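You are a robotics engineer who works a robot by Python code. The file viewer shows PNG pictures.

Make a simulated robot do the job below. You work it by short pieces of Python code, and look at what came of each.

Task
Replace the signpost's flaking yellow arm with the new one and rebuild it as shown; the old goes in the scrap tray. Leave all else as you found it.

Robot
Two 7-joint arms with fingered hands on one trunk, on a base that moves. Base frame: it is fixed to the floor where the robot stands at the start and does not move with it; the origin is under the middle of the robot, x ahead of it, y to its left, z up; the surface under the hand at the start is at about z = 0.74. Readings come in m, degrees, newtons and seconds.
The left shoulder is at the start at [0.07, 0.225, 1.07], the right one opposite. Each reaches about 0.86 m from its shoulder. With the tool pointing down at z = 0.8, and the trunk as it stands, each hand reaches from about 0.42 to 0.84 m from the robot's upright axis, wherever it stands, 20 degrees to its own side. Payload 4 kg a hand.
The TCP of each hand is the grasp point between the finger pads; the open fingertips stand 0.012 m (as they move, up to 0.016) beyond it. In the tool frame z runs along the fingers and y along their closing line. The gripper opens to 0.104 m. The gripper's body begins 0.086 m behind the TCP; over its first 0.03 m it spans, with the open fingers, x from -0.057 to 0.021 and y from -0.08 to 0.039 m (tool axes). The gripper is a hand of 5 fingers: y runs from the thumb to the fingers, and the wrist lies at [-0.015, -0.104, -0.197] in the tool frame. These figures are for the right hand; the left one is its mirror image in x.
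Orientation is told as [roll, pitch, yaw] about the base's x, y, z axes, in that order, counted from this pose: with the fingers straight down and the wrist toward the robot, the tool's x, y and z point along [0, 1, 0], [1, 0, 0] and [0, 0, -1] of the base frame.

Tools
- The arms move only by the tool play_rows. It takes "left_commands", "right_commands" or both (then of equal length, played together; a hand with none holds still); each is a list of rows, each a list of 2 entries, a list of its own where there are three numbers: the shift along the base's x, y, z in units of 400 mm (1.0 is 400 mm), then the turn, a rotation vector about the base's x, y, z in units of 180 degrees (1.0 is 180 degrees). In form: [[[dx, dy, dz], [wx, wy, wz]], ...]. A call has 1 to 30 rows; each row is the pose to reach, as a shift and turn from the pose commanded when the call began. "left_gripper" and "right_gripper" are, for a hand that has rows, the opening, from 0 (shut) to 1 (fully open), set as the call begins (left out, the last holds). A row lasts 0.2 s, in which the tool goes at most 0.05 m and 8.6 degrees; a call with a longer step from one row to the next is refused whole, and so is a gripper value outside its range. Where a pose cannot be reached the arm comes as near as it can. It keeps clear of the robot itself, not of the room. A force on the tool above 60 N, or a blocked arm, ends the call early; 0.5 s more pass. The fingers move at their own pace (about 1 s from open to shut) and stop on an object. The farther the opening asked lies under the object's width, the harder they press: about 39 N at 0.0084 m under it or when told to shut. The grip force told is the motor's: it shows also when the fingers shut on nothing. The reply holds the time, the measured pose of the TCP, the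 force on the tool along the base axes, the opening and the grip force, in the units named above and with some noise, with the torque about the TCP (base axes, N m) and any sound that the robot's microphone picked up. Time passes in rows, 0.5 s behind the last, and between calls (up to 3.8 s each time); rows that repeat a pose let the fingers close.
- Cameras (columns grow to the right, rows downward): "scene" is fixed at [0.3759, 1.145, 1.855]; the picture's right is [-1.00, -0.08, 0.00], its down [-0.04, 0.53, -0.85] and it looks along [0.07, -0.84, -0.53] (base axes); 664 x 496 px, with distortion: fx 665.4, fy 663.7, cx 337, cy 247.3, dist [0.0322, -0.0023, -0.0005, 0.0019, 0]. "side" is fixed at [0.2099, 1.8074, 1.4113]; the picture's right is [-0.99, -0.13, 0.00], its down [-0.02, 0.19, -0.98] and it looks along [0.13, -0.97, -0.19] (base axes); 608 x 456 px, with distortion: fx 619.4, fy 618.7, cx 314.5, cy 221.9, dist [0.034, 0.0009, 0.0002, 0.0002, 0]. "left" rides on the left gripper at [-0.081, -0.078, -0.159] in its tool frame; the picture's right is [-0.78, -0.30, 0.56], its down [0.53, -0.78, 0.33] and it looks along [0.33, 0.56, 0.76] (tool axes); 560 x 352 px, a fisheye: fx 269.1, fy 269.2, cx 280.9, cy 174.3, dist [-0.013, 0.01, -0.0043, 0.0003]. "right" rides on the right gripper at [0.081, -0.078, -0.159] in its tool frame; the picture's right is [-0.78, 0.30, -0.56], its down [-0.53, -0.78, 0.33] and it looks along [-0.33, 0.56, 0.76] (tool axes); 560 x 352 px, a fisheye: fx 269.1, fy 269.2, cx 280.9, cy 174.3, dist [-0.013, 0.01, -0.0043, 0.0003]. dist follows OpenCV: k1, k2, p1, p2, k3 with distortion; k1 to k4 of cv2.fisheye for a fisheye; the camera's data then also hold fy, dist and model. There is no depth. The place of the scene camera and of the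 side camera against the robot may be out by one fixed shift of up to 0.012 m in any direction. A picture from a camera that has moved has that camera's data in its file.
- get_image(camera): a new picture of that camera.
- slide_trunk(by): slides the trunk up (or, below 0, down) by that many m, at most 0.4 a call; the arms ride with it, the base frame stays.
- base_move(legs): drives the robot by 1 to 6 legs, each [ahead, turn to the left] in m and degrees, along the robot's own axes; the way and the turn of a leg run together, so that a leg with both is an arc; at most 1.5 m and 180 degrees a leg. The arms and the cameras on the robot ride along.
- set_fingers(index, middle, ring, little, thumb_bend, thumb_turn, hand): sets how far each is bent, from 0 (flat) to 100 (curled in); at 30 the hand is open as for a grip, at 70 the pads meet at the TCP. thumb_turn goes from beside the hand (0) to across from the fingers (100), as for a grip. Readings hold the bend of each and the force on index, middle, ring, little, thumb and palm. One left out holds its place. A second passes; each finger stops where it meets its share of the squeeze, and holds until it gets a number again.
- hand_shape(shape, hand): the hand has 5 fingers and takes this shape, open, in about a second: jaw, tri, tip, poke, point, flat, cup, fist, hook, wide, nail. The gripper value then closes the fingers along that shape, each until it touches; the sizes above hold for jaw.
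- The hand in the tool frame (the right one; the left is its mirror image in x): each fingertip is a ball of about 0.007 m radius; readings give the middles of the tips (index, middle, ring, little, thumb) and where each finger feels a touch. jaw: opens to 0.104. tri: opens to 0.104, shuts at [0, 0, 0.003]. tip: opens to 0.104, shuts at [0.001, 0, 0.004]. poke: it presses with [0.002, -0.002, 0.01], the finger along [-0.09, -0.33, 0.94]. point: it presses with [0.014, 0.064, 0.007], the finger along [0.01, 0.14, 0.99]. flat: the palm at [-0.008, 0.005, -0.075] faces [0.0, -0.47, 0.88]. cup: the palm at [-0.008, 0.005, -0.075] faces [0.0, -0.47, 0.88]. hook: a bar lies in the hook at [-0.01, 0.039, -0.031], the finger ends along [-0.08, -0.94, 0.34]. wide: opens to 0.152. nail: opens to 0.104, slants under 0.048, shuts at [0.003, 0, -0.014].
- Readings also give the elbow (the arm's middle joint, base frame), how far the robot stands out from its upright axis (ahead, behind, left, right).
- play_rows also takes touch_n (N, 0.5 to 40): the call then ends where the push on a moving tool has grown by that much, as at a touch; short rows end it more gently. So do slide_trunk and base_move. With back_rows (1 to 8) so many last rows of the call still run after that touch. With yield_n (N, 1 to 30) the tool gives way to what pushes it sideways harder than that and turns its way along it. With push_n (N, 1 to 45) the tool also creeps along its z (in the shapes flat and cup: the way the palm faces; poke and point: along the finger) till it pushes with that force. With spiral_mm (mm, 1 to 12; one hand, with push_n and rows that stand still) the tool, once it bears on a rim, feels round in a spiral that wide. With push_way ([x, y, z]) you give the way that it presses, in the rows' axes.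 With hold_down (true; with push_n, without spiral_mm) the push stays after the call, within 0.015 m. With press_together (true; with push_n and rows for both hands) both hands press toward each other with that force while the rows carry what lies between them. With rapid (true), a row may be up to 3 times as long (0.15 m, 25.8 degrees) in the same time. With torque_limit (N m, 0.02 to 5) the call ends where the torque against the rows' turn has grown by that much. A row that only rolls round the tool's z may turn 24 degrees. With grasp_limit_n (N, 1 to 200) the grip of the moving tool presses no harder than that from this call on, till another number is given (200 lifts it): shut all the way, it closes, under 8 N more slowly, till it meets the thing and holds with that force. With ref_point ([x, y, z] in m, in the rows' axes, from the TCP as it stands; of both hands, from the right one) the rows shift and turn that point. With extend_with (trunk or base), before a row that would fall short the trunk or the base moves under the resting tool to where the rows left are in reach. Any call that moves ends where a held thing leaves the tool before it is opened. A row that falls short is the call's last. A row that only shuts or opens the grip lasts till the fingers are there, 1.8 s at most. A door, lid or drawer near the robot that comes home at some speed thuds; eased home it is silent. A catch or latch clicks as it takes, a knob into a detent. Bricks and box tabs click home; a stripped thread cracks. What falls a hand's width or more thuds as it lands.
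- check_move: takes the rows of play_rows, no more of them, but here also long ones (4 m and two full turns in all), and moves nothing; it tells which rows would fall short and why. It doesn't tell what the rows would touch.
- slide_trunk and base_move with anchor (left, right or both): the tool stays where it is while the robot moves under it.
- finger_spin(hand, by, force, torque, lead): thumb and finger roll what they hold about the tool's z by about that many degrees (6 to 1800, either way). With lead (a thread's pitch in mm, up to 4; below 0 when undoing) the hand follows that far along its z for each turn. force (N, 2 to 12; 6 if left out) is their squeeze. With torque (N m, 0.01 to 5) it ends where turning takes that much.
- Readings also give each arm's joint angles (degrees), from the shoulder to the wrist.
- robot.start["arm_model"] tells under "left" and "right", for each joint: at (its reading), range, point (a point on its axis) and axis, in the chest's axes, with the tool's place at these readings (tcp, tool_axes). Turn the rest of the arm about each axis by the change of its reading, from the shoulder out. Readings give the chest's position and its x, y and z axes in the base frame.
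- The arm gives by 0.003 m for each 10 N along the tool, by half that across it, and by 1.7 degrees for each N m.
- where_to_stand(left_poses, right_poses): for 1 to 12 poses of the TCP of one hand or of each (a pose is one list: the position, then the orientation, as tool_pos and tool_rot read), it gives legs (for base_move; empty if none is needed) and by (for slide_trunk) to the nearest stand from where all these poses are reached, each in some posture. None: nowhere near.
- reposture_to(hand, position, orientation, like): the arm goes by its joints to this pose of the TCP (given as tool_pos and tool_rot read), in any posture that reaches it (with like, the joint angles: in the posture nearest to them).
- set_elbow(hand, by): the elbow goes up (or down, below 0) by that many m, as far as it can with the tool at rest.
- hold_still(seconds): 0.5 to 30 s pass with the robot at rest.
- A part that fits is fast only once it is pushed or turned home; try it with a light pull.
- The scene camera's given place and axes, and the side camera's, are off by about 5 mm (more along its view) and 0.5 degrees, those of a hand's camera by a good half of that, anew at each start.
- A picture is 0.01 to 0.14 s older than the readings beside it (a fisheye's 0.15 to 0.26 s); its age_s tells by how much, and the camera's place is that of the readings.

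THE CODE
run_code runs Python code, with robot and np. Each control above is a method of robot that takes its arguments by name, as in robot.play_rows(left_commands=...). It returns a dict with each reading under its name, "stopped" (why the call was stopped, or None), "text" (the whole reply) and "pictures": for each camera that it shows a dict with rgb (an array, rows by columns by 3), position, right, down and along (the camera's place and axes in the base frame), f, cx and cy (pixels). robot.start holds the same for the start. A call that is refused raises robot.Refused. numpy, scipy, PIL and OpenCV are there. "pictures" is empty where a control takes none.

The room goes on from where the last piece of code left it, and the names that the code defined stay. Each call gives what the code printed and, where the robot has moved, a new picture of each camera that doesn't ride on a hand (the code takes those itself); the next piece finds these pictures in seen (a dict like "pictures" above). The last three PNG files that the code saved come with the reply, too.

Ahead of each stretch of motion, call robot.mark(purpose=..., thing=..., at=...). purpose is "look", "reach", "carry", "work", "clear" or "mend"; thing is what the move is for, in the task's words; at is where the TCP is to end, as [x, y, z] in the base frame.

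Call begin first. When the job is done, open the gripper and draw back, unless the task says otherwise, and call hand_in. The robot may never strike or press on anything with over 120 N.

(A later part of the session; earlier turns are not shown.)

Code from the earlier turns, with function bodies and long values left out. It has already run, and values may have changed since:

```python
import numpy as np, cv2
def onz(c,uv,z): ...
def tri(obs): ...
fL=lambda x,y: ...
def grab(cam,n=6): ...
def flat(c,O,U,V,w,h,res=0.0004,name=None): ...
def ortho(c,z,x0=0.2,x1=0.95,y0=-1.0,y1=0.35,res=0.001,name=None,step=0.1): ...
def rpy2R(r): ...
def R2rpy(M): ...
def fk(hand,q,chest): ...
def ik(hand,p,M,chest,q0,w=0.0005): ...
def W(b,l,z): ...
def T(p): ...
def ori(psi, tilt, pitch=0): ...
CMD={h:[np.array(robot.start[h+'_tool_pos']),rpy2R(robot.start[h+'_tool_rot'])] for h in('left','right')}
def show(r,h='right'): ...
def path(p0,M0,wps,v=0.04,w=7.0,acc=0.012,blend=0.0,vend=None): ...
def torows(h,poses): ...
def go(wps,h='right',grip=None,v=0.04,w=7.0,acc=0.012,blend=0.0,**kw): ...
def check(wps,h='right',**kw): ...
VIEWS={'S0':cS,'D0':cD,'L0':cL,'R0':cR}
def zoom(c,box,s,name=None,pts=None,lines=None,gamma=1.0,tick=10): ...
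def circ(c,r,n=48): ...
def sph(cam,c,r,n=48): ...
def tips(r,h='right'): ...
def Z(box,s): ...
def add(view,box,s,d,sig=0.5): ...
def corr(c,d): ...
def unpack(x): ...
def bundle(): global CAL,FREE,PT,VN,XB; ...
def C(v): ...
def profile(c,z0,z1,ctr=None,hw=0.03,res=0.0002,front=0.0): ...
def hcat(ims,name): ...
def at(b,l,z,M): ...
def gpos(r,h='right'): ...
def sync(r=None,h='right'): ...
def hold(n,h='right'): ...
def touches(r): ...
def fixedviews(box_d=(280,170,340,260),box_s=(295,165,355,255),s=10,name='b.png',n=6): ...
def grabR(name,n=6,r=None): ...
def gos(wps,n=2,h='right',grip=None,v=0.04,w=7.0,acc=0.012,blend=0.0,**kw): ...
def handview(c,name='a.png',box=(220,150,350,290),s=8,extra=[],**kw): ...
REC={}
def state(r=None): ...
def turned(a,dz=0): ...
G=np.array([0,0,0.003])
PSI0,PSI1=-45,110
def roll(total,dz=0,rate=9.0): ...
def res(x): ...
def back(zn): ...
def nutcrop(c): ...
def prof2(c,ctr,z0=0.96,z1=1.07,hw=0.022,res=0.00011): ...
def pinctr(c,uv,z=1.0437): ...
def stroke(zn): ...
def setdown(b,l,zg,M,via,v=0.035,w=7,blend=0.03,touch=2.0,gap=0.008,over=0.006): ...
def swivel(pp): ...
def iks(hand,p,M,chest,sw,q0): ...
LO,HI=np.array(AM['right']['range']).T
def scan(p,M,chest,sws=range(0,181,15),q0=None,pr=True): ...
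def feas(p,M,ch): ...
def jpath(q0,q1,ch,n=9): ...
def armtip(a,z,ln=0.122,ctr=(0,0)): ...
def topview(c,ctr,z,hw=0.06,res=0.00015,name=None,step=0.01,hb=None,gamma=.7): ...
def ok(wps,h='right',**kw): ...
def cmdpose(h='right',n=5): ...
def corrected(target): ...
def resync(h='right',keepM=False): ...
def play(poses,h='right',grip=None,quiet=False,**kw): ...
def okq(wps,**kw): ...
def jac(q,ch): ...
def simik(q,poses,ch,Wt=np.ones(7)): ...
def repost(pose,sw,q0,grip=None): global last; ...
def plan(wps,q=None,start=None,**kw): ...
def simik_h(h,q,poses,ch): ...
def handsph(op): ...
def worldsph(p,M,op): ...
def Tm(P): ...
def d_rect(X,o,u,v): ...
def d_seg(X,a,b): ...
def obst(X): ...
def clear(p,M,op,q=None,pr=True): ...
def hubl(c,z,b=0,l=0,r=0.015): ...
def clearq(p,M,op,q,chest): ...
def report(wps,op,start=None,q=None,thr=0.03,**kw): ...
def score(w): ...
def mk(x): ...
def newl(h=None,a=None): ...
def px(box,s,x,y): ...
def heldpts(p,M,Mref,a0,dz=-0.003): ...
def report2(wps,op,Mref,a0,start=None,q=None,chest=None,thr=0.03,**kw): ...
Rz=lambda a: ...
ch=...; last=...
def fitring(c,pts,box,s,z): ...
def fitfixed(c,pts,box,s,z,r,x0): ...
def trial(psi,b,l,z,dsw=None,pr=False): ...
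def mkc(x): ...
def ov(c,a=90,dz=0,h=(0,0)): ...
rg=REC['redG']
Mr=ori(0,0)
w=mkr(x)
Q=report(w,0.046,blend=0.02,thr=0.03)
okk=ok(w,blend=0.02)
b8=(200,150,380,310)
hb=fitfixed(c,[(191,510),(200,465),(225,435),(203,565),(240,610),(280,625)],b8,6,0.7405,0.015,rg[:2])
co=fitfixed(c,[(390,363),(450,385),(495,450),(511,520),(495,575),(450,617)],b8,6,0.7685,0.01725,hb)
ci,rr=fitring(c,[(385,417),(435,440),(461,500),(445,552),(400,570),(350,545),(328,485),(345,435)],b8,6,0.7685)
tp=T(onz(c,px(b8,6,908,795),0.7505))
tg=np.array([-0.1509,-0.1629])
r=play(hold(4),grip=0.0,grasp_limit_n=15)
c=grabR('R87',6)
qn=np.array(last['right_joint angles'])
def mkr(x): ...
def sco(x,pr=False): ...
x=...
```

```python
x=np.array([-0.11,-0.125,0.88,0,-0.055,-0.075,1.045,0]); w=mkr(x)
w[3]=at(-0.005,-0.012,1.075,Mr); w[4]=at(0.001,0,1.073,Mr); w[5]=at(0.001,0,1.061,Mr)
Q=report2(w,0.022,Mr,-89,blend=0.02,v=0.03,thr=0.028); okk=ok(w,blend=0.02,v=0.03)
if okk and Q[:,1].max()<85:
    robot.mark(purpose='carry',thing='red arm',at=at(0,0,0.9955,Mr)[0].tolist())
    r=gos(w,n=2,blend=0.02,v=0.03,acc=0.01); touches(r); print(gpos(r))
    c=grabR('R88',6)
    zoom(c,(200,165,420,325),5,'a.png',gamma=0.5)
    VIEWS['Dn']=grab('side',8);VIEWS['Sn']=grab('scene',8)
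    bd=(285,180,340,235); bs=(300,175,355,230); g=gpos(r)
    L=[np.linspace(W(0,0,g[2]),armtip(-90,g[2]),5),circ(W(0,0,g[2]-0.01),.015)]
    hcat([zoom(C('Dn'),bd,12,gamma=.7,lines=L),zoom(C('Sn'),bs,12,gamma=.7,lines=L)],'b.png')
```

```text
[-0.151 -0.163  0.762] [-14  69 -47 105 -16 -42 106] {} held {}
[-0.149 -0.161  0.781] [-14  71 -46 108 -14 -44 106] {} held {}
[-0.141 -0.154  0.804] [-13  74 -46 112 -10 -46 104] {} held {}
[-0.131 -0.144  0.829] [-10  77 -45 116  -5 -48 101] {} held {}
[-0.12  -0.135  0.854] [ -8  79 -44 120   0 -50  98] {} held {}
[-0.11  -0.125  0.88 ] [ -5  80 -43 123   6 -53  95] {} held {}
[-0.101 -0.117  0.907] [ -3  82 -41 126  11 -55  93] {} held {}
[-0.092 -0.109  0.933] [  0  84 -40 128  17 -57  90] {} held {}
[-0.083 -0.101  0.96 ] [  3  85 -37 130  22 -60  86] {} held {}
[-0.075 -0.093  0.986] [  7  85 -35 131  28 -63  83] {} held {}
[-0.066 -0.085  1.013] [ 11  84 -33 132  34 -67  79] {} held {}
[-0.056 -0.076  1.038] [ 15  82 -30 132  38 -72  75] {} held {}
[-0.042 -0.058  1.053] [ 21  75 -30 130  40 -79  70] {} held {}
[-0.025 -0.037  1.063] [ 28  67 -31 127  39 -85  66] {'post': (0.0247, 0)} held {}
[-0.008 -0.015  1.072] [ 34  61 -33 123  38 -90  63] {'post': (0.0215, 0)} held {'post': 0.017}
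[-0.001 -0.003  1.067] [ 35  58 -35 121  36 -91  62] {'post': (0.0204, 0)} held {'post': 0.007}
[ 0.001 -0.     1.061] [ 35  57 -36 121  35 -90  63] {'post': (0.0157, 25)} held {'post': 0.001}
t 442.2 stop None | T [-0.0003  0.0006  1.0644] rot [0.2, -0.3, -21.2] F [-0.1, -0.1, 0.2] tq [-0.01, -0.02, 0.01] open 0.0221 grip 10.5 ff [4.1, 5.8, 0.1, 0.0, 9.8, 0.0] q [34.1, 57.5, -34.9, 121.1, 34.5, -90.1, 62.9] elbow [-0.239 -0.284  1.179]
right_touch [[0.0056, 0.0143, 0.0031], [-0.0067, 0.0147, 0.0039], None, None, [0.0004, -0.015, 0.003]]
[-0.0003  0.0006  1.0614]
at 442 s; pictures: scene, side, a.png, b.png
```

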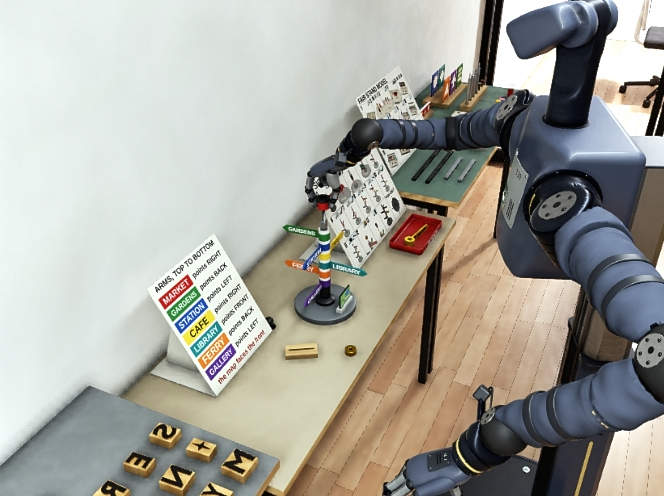

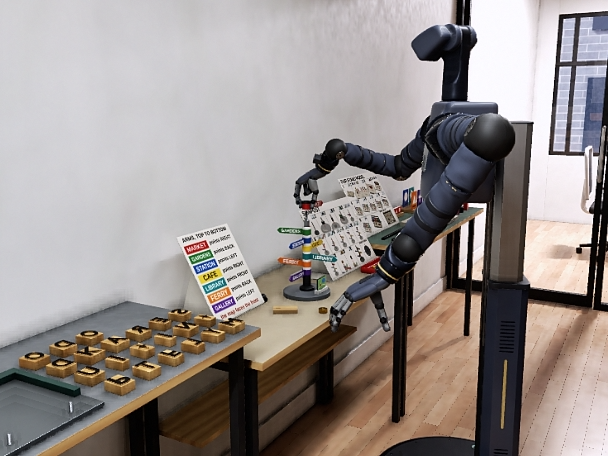

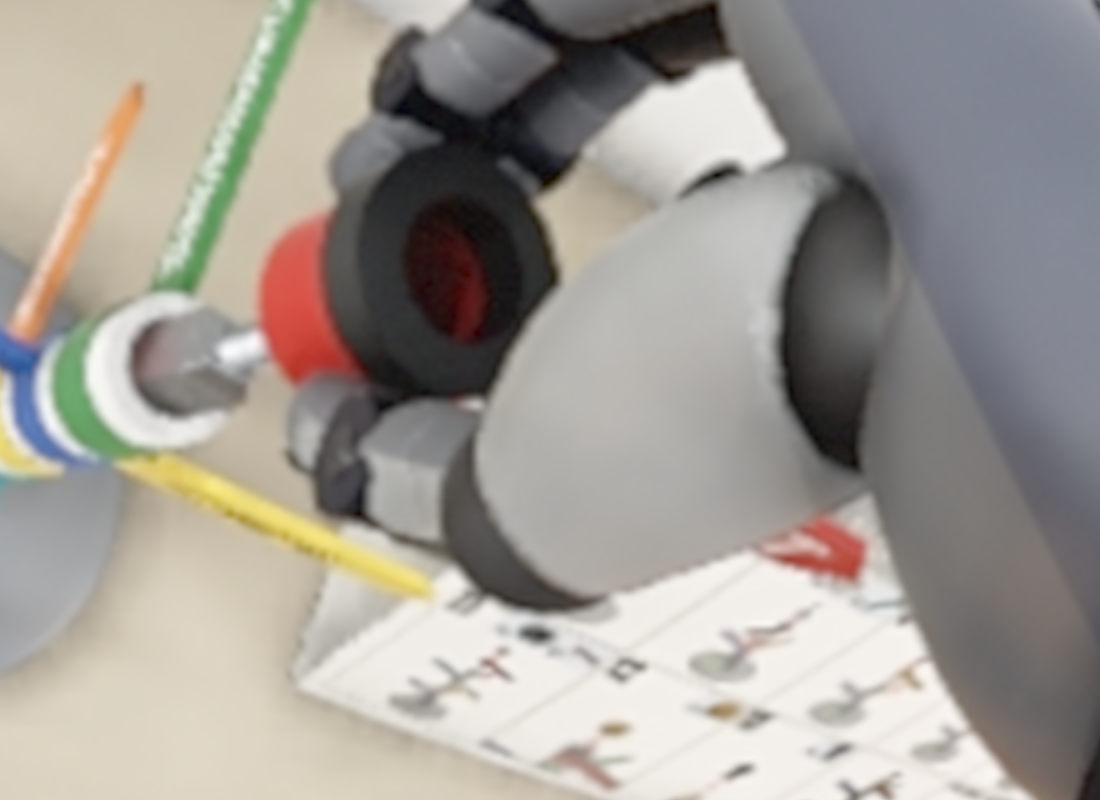

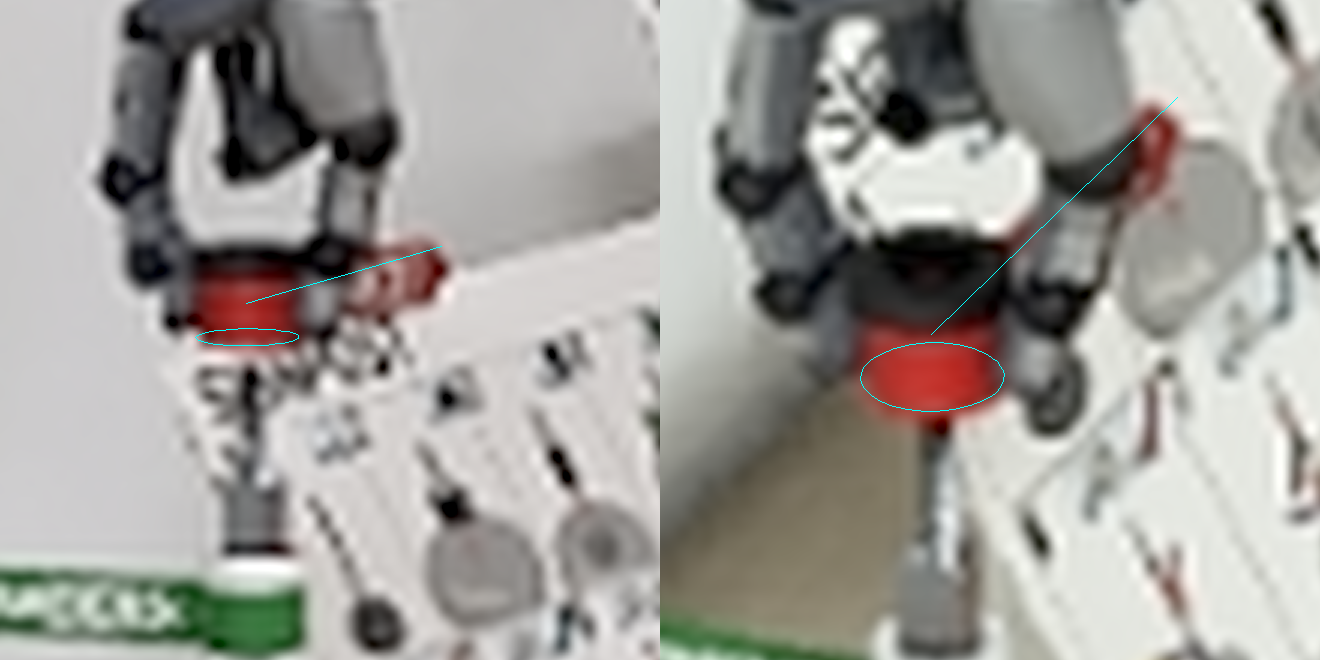

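```python
b9=(200,165,420,325); g=gpos(last)
tp,e=tri([(C('Dn'),px(bd,12,450,268)),(C('Sn'),px(bs,12,517,122)),(c,px(b9,5,862,578))]); print(T(tp),e)
hb=fitfixed(c,[(260,295),(266,260),(290,228),(266,335),(285,370)],b9,5,g[2]-0.0103,0.015,g[:2]); print('hub bottom',hb)
co=fitfixed(c,[(455,143),(510,180),(550,245),(556,280),(365,200),(356,260),(375,340),(420,385)],b9,5,g[2]+0.0177,0.01725,g[:2]); print('collar',co)
print('stud base',T(onz(c,px(b9,5,232,355),1.0115)))
sp_,rr=fitring(c,[(133,360),(145,395),(180,415),(150,322)],b9,5,0.9852); print('spacer hole',sp_,rr)
zoom(c,(210,185,320,265),10,'a.png',gamma=0.5,lines=[circ(W(*hb,g[2]-.0103),.015),circ(W(0,0,1.0115),.004),circ(W(0,0,1.0437),.004),circ(W(0,0,0.9852),.0145),circ(W(0,0,0.9767),.015),circ(W(*co,g[2]+0.0177),.01)])
```

```text
[-0.0001 -0.1214  1.0564] [[-0.3, 0.0], [0.4, 0.2], [0.4, 0.1]]
hub bottom [0.0009 0.0012]
collar [0.0013 0.0003]
stud base [-0.0004  0.0005  1.0115]
spacer hole [ 0.0024 -0.0005] 0.010149018010651203
at 442 s; pictures: a.png
```

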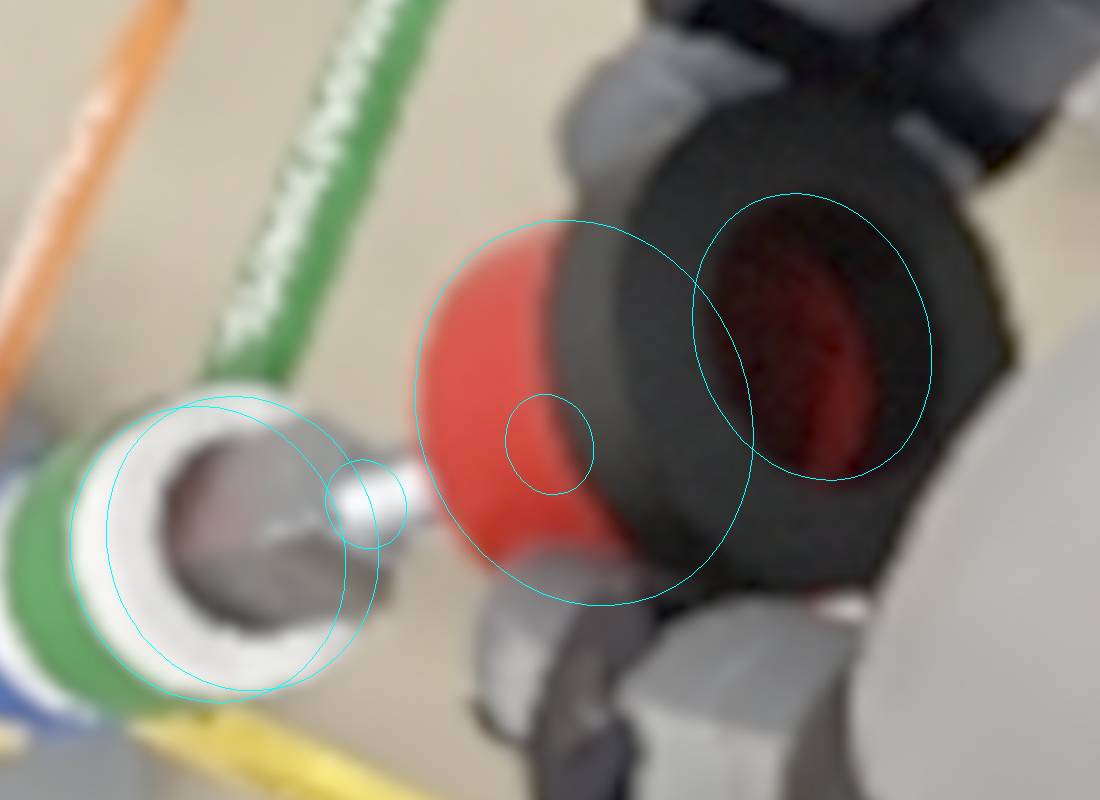

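```python
Mr2=ori(0.7,-2.0)
r=go([at(-0.0002,-0.0002,1.056,Mr2),at(-0.0002,-0.0002,1.002,Mr2),at(-0.0002,-0.0002,0.991,Mr2)+(0.002,)],v=0.005,acc=0.004,touch_n=4); touches(r); print(gpos(r))
c=grabR('R89',6)
zoom(c,(200,140,420,325),5,'a.png',gamma=0.5)
fixedviews(box_d=(280,195,340,260),box_s=(295,195,355,260),s=11)
```

```text
t 446.3 stop stopped in row 18 (right hand): the force on the tool changed by as much as was asked; the commanded pose now lies on the row's line, as far along as the tool got | T [-0.0002 -0.0016  0.9983] rot [-1.9, -0.2, -20.2] F [-1.3, -0.7, -1.1] tq [-0.05, -0.01, 0.0] open 0.0193 grip 15.1 ff [5.7, 7.9, 0.1, 0.0, 13.1, 0.0] q [28.3, 55.5, -38.9, 117.1, 26.6, -83.5, 63.3] elbow [-0.251 -0.285  1.159]
right_touch [[0.0087, 0.0135, 0.0028], [-0.0043, 0.0137, 0.0115], None, None, [-0.0014, -0.0152, 0.001]]
[-0.0002 -0.0017  0.9953]
at 446 s; pictures: scene, side, a.png, b.png
```

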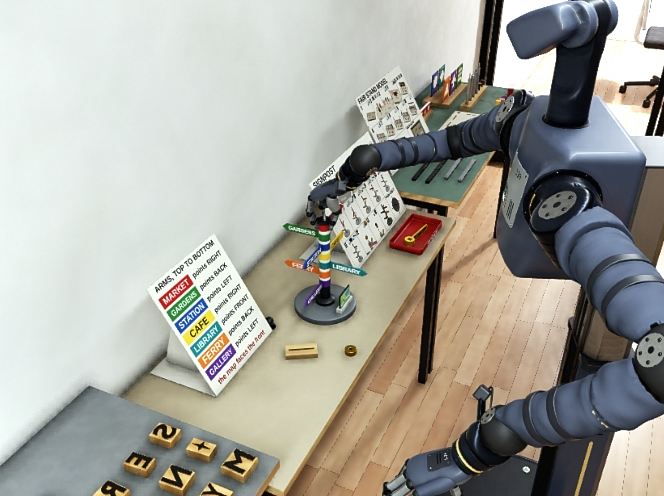

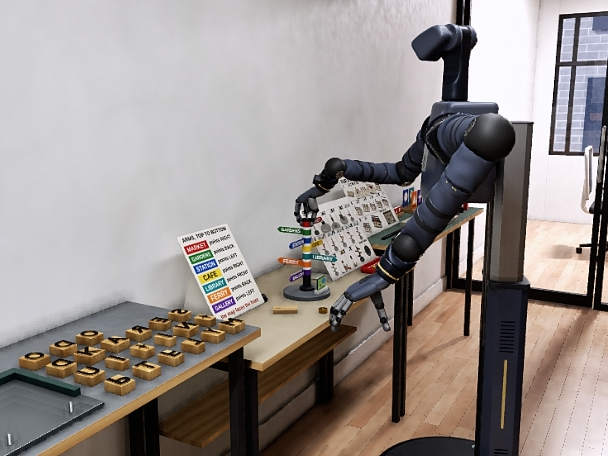

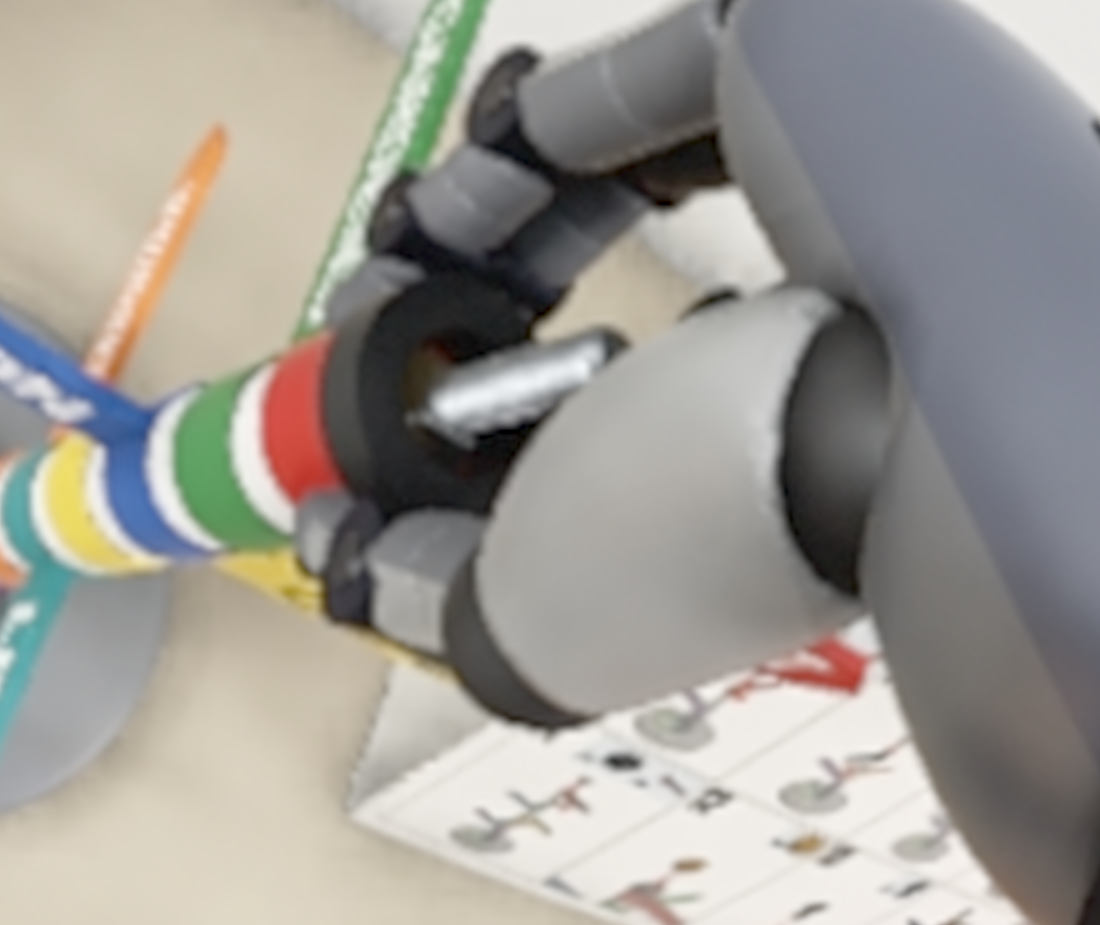

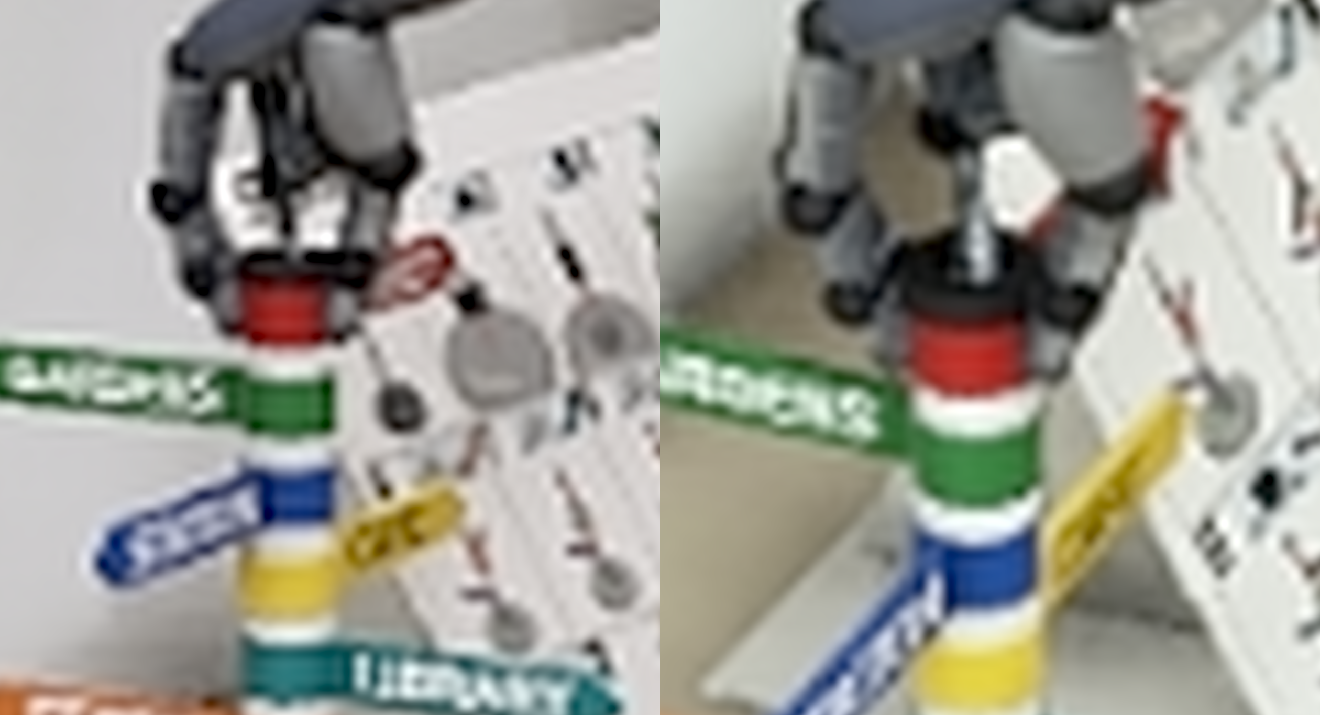

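```python
ON=['purple','orange','teal','yellow','blue','green','red']
qn=np.array(last['right_joint angles']); ngp=REC['nutG']; g=gpos(last)
print(PSI0,PSI1)
def cyc(q,hi,lo,n,z=1.025,chest=None,pr=True):
    chest=ch if chest is None else chest; Qa=[]
    for i in range(n):
        Q=simik(q,[at(0,0,z,ori(a,0)) for a in np.linspace(hi,lo,20)],chest); Q2=simik(Q[-1],[at(0,0,z,ori(a,0)) for a in np.linspace(lo,hi,20)],chest); q=Q2[-1]
        QQ=np.r_[Q,Q2]; Qa.append(QQ)
        if pr and i in(0,1,n-1): print('  cyc',i,'hi',Q[0].round(),'lo',Q[-1].round(),'marg',np.minimum(QQ-LO,HI-QQ).min(0).round(),'q2max',QQ[:,1].max().round(),'step',np.abs(np.diff(QQ,axis=0)).max().round())
    return q
for pn,hi,lo in ((60,110,-45),(60,120,-60),(60,100,-80)):
    Mn_=ori(pn,0)
    w=[at(g[0],g[1],1.075,Mr2),at(-0.10,0.08,1.03,ori(pn/2,0)),at(-0.16,0.15,0.90,Mn_),at(ngp[0],ngp[1],0.80,Mn_),at(*ngp,Mn_)]
    Q=plan(w,blend=0.02)
    w2=[at(ngp[0],ngp[1],0.85,Mn_),at(-0.10,0.10,1.03,ori((pn+hi)/2,0)),at(0,0,1.07,ori(hi,0)),at(0,0,1.03,ori(hi,0))]
    Q2=plan(w2,q=Q[-1],start=w[-1],blend=0.02)
    cyc(Q2[-1],hi,lo,9)
```

```text
-45 110
rows 17 margin [ 85.  61.  85.  12. 128.  22. 109.] q2max 57.0 end [ 19.  38. -62.  91.  25. -34.  18.] maxstep 7.0 err 0.0 sw -66
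rows 15 margin [85. 62. 85. 27. 57. 32. 99.] q2max 63.0 end [ 53.  59. -52.  84. 106. -81. -73.] maxstep 15.0 err 0.0 sw -74
  cyc 0 hi [ 52.  58. -52.  83. 106. -80. -73.] lo [  46.   46.  -52.  110.   27. -116.  105.] marg [108.  69.  92.  25.  57.  -1.  67.] q2max 72.0 step 14.0
  cyc 1 hi [ 53.  59. -53.  83. 107. -80. -73.] lo [  47.   47.  -53.  110.   28. -116.  105.] marg [109.  70.  91.  25.  57.  -1.  67.] q2max 72.0 step 14.0
  cyc 8 hi [ 59.  61. -62.  83. 111. -76. -75.] lo [  54.   49.  -62.  110.   34. -113.  111.] marg [110.  72.  80.  25.  53.   2.  61.] q2max 74.0 step 15.0
rows 17 margin [ 85.  61.  85.  12. 128.  22. 109.] q2max 57.0 end [ 19.  38. -62.  91.  25. -34.  18.] maxstep 7.0 err 0.0 sw -66
rows 16 margin [85. 62. 85. 28. 56. 25. 90.] q2max 61.0 end [ 56.  56. -54.  79. 107. -87. -82.] maxstep 13.0 err 0.0 sw -73
  cyc 0 hi [ 55.  55. -54.  79. 107. -87. -82.] lo [  47.   41.  -51.  105.   27. -125.  115.] marg [109.  64.  91.  25.  56. -10.  57.] q2max 72.0 step 16.0
  cyc 1 hi [ 56.  56. -55.  79. 108. -86. -83.] lo [  48.   42.  -52.  105.   29. -124.  116.] marg [111.  65.  89.  25.  56.  -9.  56.] q2max 73.0 step 17.0
  cyc 8 hi [ 62.  58. -66.  79. 113. -83. -84.] lo [  56.   45.  -63.  105.   37. -120.  123.] marg [107.  68.  76.  25.  51.  -5.  49.] q2max 74.0 step 17.0
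rows 17 margin [ 85.  61.  85.  12. 128.  22. 109.] q2max 57.0 end [ 19.  38. -62.  91.  25. -34.  18.] maxstep 7.0 err 0.0 sw -66
rows 15 margin [ 85.  62.  85.  25.  59.  38. 109.] q2max 64.0 end [ 50.  61. -50.  88. 104. -74. -63.] maxstep 14.0 err 0.0 sw -75
  cyc 0 hi [ 49.  61. -50.  88. 104. -74. -64.] lo [  46.   34.  -44.   96.   24. -135.  126.] marg [107.  57.  93.  25.  59. -20.  46.] q2max 72.0 step 16.0
  cyc 1 hi [ 50.  62. -52.  88. 105. -73. -64.] lo [  47.   34.  -46.   96.   26. -134.  128.] marg [109.  57.  91.  25.  58. -19.  44.] q2max 72.0 step 16.0
  cyc 8 hi [ 58.  64. -64.  88. 110. -69. -65.] lo [  54.   39.  -57.   96.   38. -130.  136.] marg [111.  62.  78.  25.  53. -15.  36.] q2max 74.0 step 17.0
at 446 s; pictures: none, as the robot has not moved
```

```python
Mn_=ori(60,0)
w=[at(g[0],g[1],1.04,Mr2)+(0.025,),at(g[0],g[1],1.075,Mr2),at(-0.10,0.08,1.04,ori(30,0)),at(-0.16,0.16,0.90,Mn_),at(ngp[0],ngp[1],0.81,Mn_),at(ngp[0],ngp[1],0.772,Mn_)]
Q=report(w,0.046,blend=0.02,thr=0.03); okk=ok(w,blend=0.02)
w2=[at(ngp[0],ngp[1],0.85,Mn_),at(-0.12,0.12,1.03,ori(95,0)),at(0,0,1.075,ori(135,0)),at(0,0,1.06,ori(135,0))]
Q2=report(w2,0.022,q=Q[-1],start=w[-1],blend=0.02,thr=0.03)
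cyc(Q2[-1],135,-20,9)
```

```text
rows 17 margin [ 86.  63.  85.  11. 127.  22. 109.] q2max 57.0 end [ 20.  40. -62.  96.  26. -37.  19.] maxstep 7.0 err 0.0 sw -66
[-0.    -0.     1.008] [ 30  56 -38 118  28 -85  63] {'post': (0.0151, 25), 'green': (0.021, 0), 'red': (0.021, 7)}
[-0.    -0.001  1.03 ] [ 32  56 -37 119  31 -88  62] {'post': (0.0192, 25), 'red': (0.0288, 7)}
[-0.    -0.002  1.057] [ 35  56 -36 120  34 -92  61] {'post': (0.0228, 0)}
[-0.011  0.007  1.071] [ 36  57 -35 123  36 -93  59] {'post': (0.0246, 7)}
[-0.034  0.026  1.063] [ 34  57 -36 126  36 -90  57] {'post': (0.0205, 7)}
[-0.057  0.045  1.055] [ 33  57 -38 129  37 -87  55] {}
[-0.081  0.064  1.047] [ 31  56 -39 132  36 -84  52] {}
[-0.102  0.083  1.033] [ 30  55 -42 133  36 -81  49] {}
[-0.116  0.101  1.003] [ 28  53 -45 131  33 -75  44] {}
[-0.129  0.119  0.971] [ 26  51 -49 128  31 -70  39] {}
[-0.143  0.137  0.94 ] [ 25  49 -53 125  29 -64  33] {}
[-0.156  0.155  0.908] [ 24  46 -57 120  29 -59  27] {}
[-0.154  0.156  0.872] [ 23  45 -59 114  28 -52  24] {}
[-0.145  0.15   0.834] [ 22  44 -60 108  28 -46  21] {}
[-0.14   0.146  0.803] [ 21  42 -61 102  27 -41  20] {}
[-0.14   0.146  0.782] [ 20  41 -61  98  26 -38  19] {}
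[-0.14   0.146  0.772] [ 20  40 -62  96  26 -37  19] {}
rows 16 margin [86. 64. 85. 27. 55. 15. 80.] q2max 59.0 end [  62.   52.  -56.   75.  108. -100.  -92.] maxstep 13.0 err 0.0 sw -71
[-0.14   0.146  0.784] [ 20  41 -61  98  26 -39  19] {}
[-0.14   0.146  0.806] [ 21  43 -61 102  27 -42  20] {}
[-0.14   0.146  0.841] [ 22  45 -60 108  29 -46  21] {}
[-0.137  0.142  0.877] [ 27  49 -61 112  38 -48  15] {}
[-0.133  0.137  0.912] [ 33  52 -62 115  49 -49   6] {}
[-0.129  0.132  0.947] [ 38  55 -62 116  61 -51  -4] {}
[-0.125  0.127  0.982] [ 43  57 -61 117  72 -54 -14] {}
[-0.121  0.122  1.017] [ 48  58 -59 116  82 -59 -23] {}
[-0.107  0.107  1.035] [ 50  58 -57 113  91 -64 -35] {}
[-0.087  0.087  1.043] [ 52  59 -56 106  99 -69 -48] {}
[-0.066  0.066  1.05 ] [ 54  58 -55 100 104 -76 -59] {}
[-0.046  0.046  1.058] [ 56  57 -54  93 107 -83 -69] {}
[-0.025  0.025  1.066] [ 59  55 -55  85 109 -91 -79] {'post': (0.0187, 25)}
[-0.008  0.008  1.072] [ 62  53 -55  78 109 -98 -87] {'post': (0.0205, 25)}
[-0.001  0.001  1.066] [  62   52  -55   75  108 -100  -91] {'post': (0.0195, 25)}
[-0.   -0.    1.06] [  62   52  -56   75  108 -100  -92] {'post': (0.0156, 25)}
  cyc 0 hi [ 59.  51. -57.  73. 106. -97. -95.] lo [ 45.  56. -55. 117.  30. -98.  88.] marg [110.  74.  89.  25.  56.  17.  77.] q2max 72.0 step 14.0
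  cyc 1 hi [ 60.  51. -58.  73. 107. -96. -95.] lo [ 46.  56. -56. 117.  31. -97.  89.] marg [110.  74.  88.  25.  56.  18.  77.] q2max 73.0 step 14.0
  cyc 8 hi [ 64.  53. -65.  73. 111. -93. -96.] lo [ 54.  59. -65. 117.  34. -95.  93.] marg [105.  73.  79.  25.  52.  20.  75.] q2max 74.0 step 15.0
at 446 s; pictures: scene, side
```

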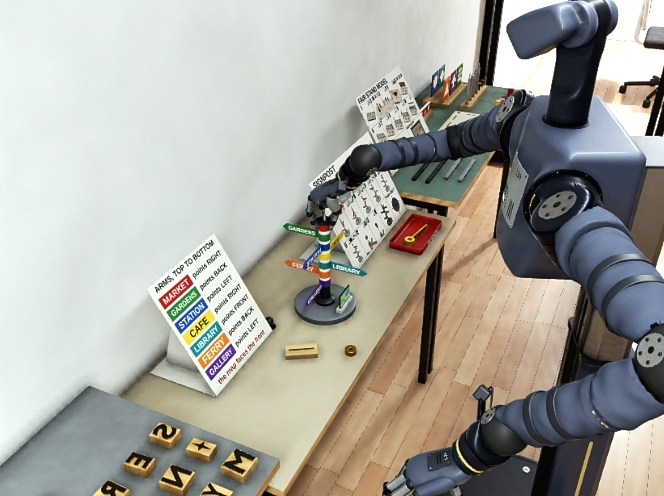

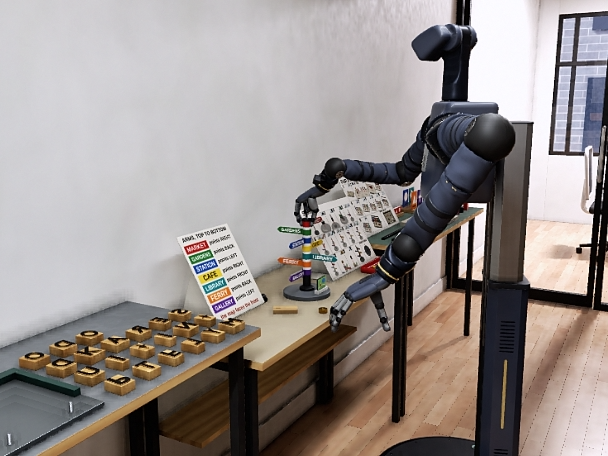

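```python
assert okk
robot.mark(purpose='clear',thing='red arm',at=W(0,0,1.075).tolist())
r=play([(CMD['right'][0]+[0,0,0.001],CMD['right'][1])]*2,grip=0.47)
robot.mark(purpose='reach',thing='brass nut',at=at(*ngp,Mn_)[0].tolist())
r=gos(w,n=2,blend=0.02); print(gpos(r))
c=grabR('R90',6)
handview(c,'a.png',box=(200,150,380,310),s=6,extra=[circ(W(ngp[0],ngp[1],0.7405),.0145),circ(W(ngp[0],ngp[1],0.7545),.0145),circ(W(ngp[0],ngp[1],0.7545),.0045)])
fixedviews(box_d=(280,195,340,260),box_s=(295,195,355,260),s=11)
```

```text
t 447.8 stop None | T [ 0.0001 -0.0006  1.0005] rot [-1.8, -0.2, -20.1] F [-0.2, -0.6, -0.3] tq [-0.01, 0.02, 0.01] open 0.0478 grip 0.0 ff [0.1, 0.1, 0.0, 0.0, 0.0, 0.1] q [28.5, 55.6, -38.8, 117.2, 26.8, -83.6, 63.3] elbow [-0.248 -0.286  1.159]
t 451.7 stop None | T [-0.1402  0.1464  0.7745] rot [-0.2, 0.0, 39.1] F [0.4, -0.9, 0.1] tq [0.01, 0.0, -0.02] open 0.0482 grip 0.1 ff [0.1, 0.1, 0.0, 0.0, 0.0, 0.0] q [19.0, 39.6, -60.9, 96.0, 26.0, -37.2, 17.9] elbow [-0.285 -0.223  1.078]
[-0.1402  0.1464  0.7715]
at 452 s; pictures: scene, side, a.png, b.png
```

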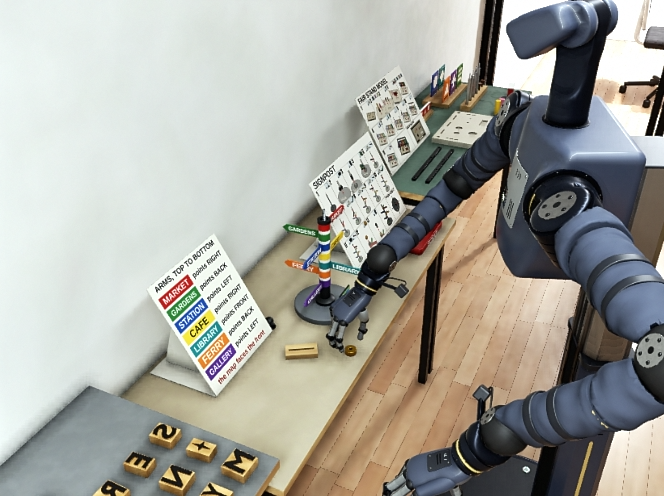

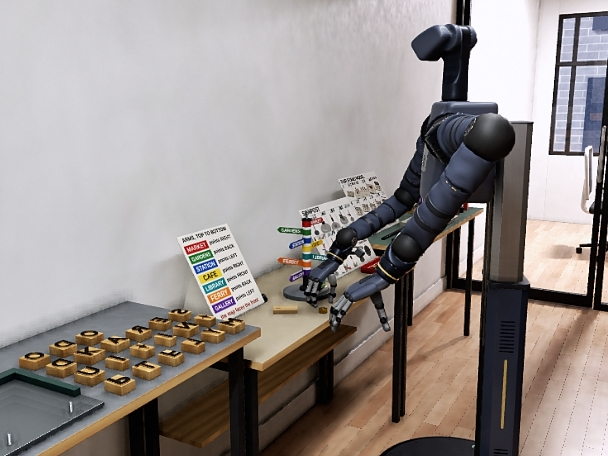

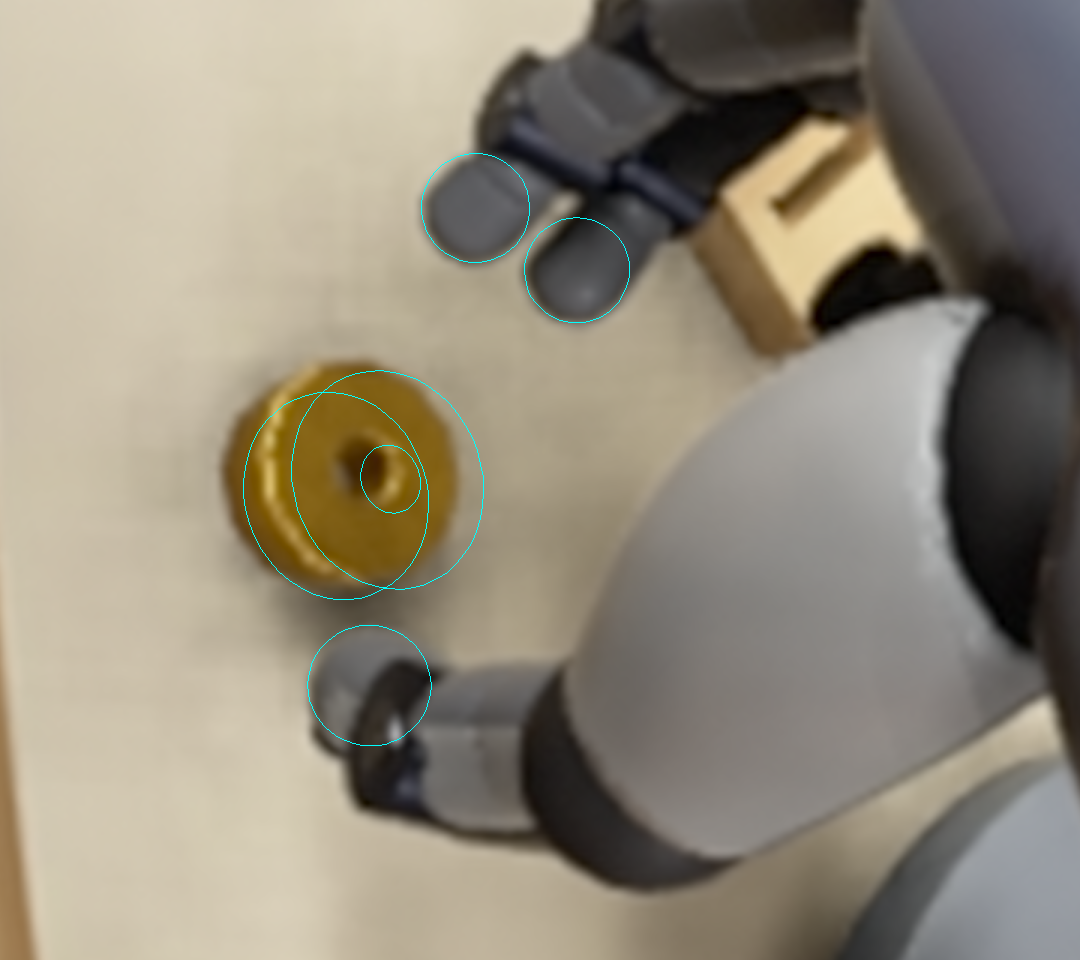

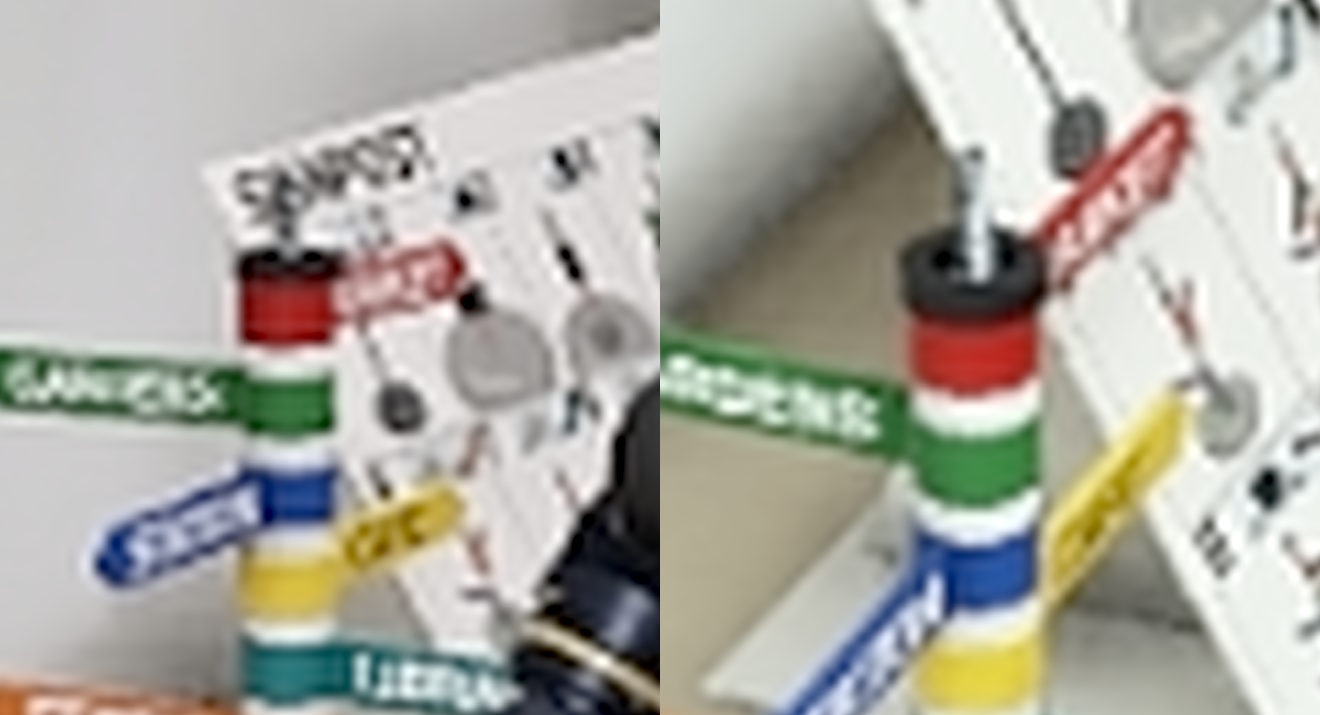

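```python
nq=fitfixed(c,[(355,360),(410,378),(448,425),(458,480),(440,545),(385,582),(305,555),(268,490),(270,425),(305,372)],b8,6,0.7545,0.0145,ngp[:2]); print(nq,T(onz(c,px(b8,6,367,470),0.7545)))
gm=T(c['tcp'][0]+c['tcp'][1]@G); gc=T(CMD['right'][0]+CMD['right'][1]@G)
u=np.array([np.cos(np.radians(60)),np.sin(np.radians(60))]); tg=gc[:2]+(nq-gm[:2])+0.001*u; print(gm,gc,tg)
r=go([at(tg[0],tg[1],0.763,Mn_),at(tg[0],tg[1],0.7497,Mn_)],v=0.008,acc=0.005,grip=0.38)
r=play(hold(4),grip=0.0,grasp_limit_n=12); touches(r); print(gpos(r),r['right_fingertips'])
c0=grabR('R91',4); REC['nut2']=state()
ff=r['right_finger forces']; MH=ori(135,0)
if min(ff[0],ff[1])>3 and 0.018<r['right_opening']<0.026:
    w2=[at(tg[0],tg[1],0.79,Mn_)+(0.025,),at(tg[0],tg[1],0.86,Mn_),at(-0.12,0.12,1.03,ori(95,0)),at(0,0,1.072,MH),at(0,0,1.058,MH)]
    assert ok(w2,blend=0.02)
    robot.mark(purpose='carry',thing='brass nut',at=at(0,0,1.029,MH)[0].tolist())
    r=gos(w2,n=2,blend=0.02); touches(r); print(gpos(r))
c=grabR('R92',8)
hcat([handview(c0,None,box=(225,175,325,265),s=7),handview(c,None,box=(225,175,325,265),s=7)],'a.png')
fixedviews(box_d=(285,190,330,235),box_s=(300,188,345,233),s=15,n=10)
```

```text
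[-0.1439  0.1475] [-0.1437  0.1474  0.7545]
[-0.1402  0.1464  0.7715] [-0.1399  0.1458  0.772 ] [-0.1431  0.1478]
t 452.8 stop None | T [-0.1434  0.1472  0.7525] rot [-0.2, 0.1, 39.1] F [0.3, -0.2, 0.2] tq [0.0, -0.02, -0.03] open 0.0392 grip 0.0 ff [0.0, 0.0, 0.1, 0.0, 0.1, 0.1] q [18.2, 37.5, -61.3, 91.7, 24.8, -34.5, 17.3] elbow [-0.289 -0.214  1.07 ]
t 454.7 stop None | T [-0.1434  0.1471  0.753 ] rot [-0.2, 0.0, 39.0] F [-0.3, 0.0, 0.9] tq [0.01, -0.02, 0.01] open 0.0231 grip 8.9 ff [2.7, 5.4, 0.1, 0.0, 7.9, 0.0] q [18.1, 37.5, -61.3, 91.8, 24.7, -34.5, 17.3] elbow [-0.289 -0.214  1.07 ]
right_touch [[0.0057, 0.0127, 0.0024], [-0.0066, 0.0122, 0.0042], None, None, [0.0009, -0.0158, 0.0031]]
[-0.1434  0.1471  0.75  ] [[0.0092, 0.0159, 0.0033], [-0.0085, 0.0165, 0.0041], [-0.0249, -0.0076, -0.0616], [-0.0361, -0.0074, -0.068], [0.0008, -0.0214, 0.003]]
at 455 s; pictures: scene, side, a.png, b.png
```

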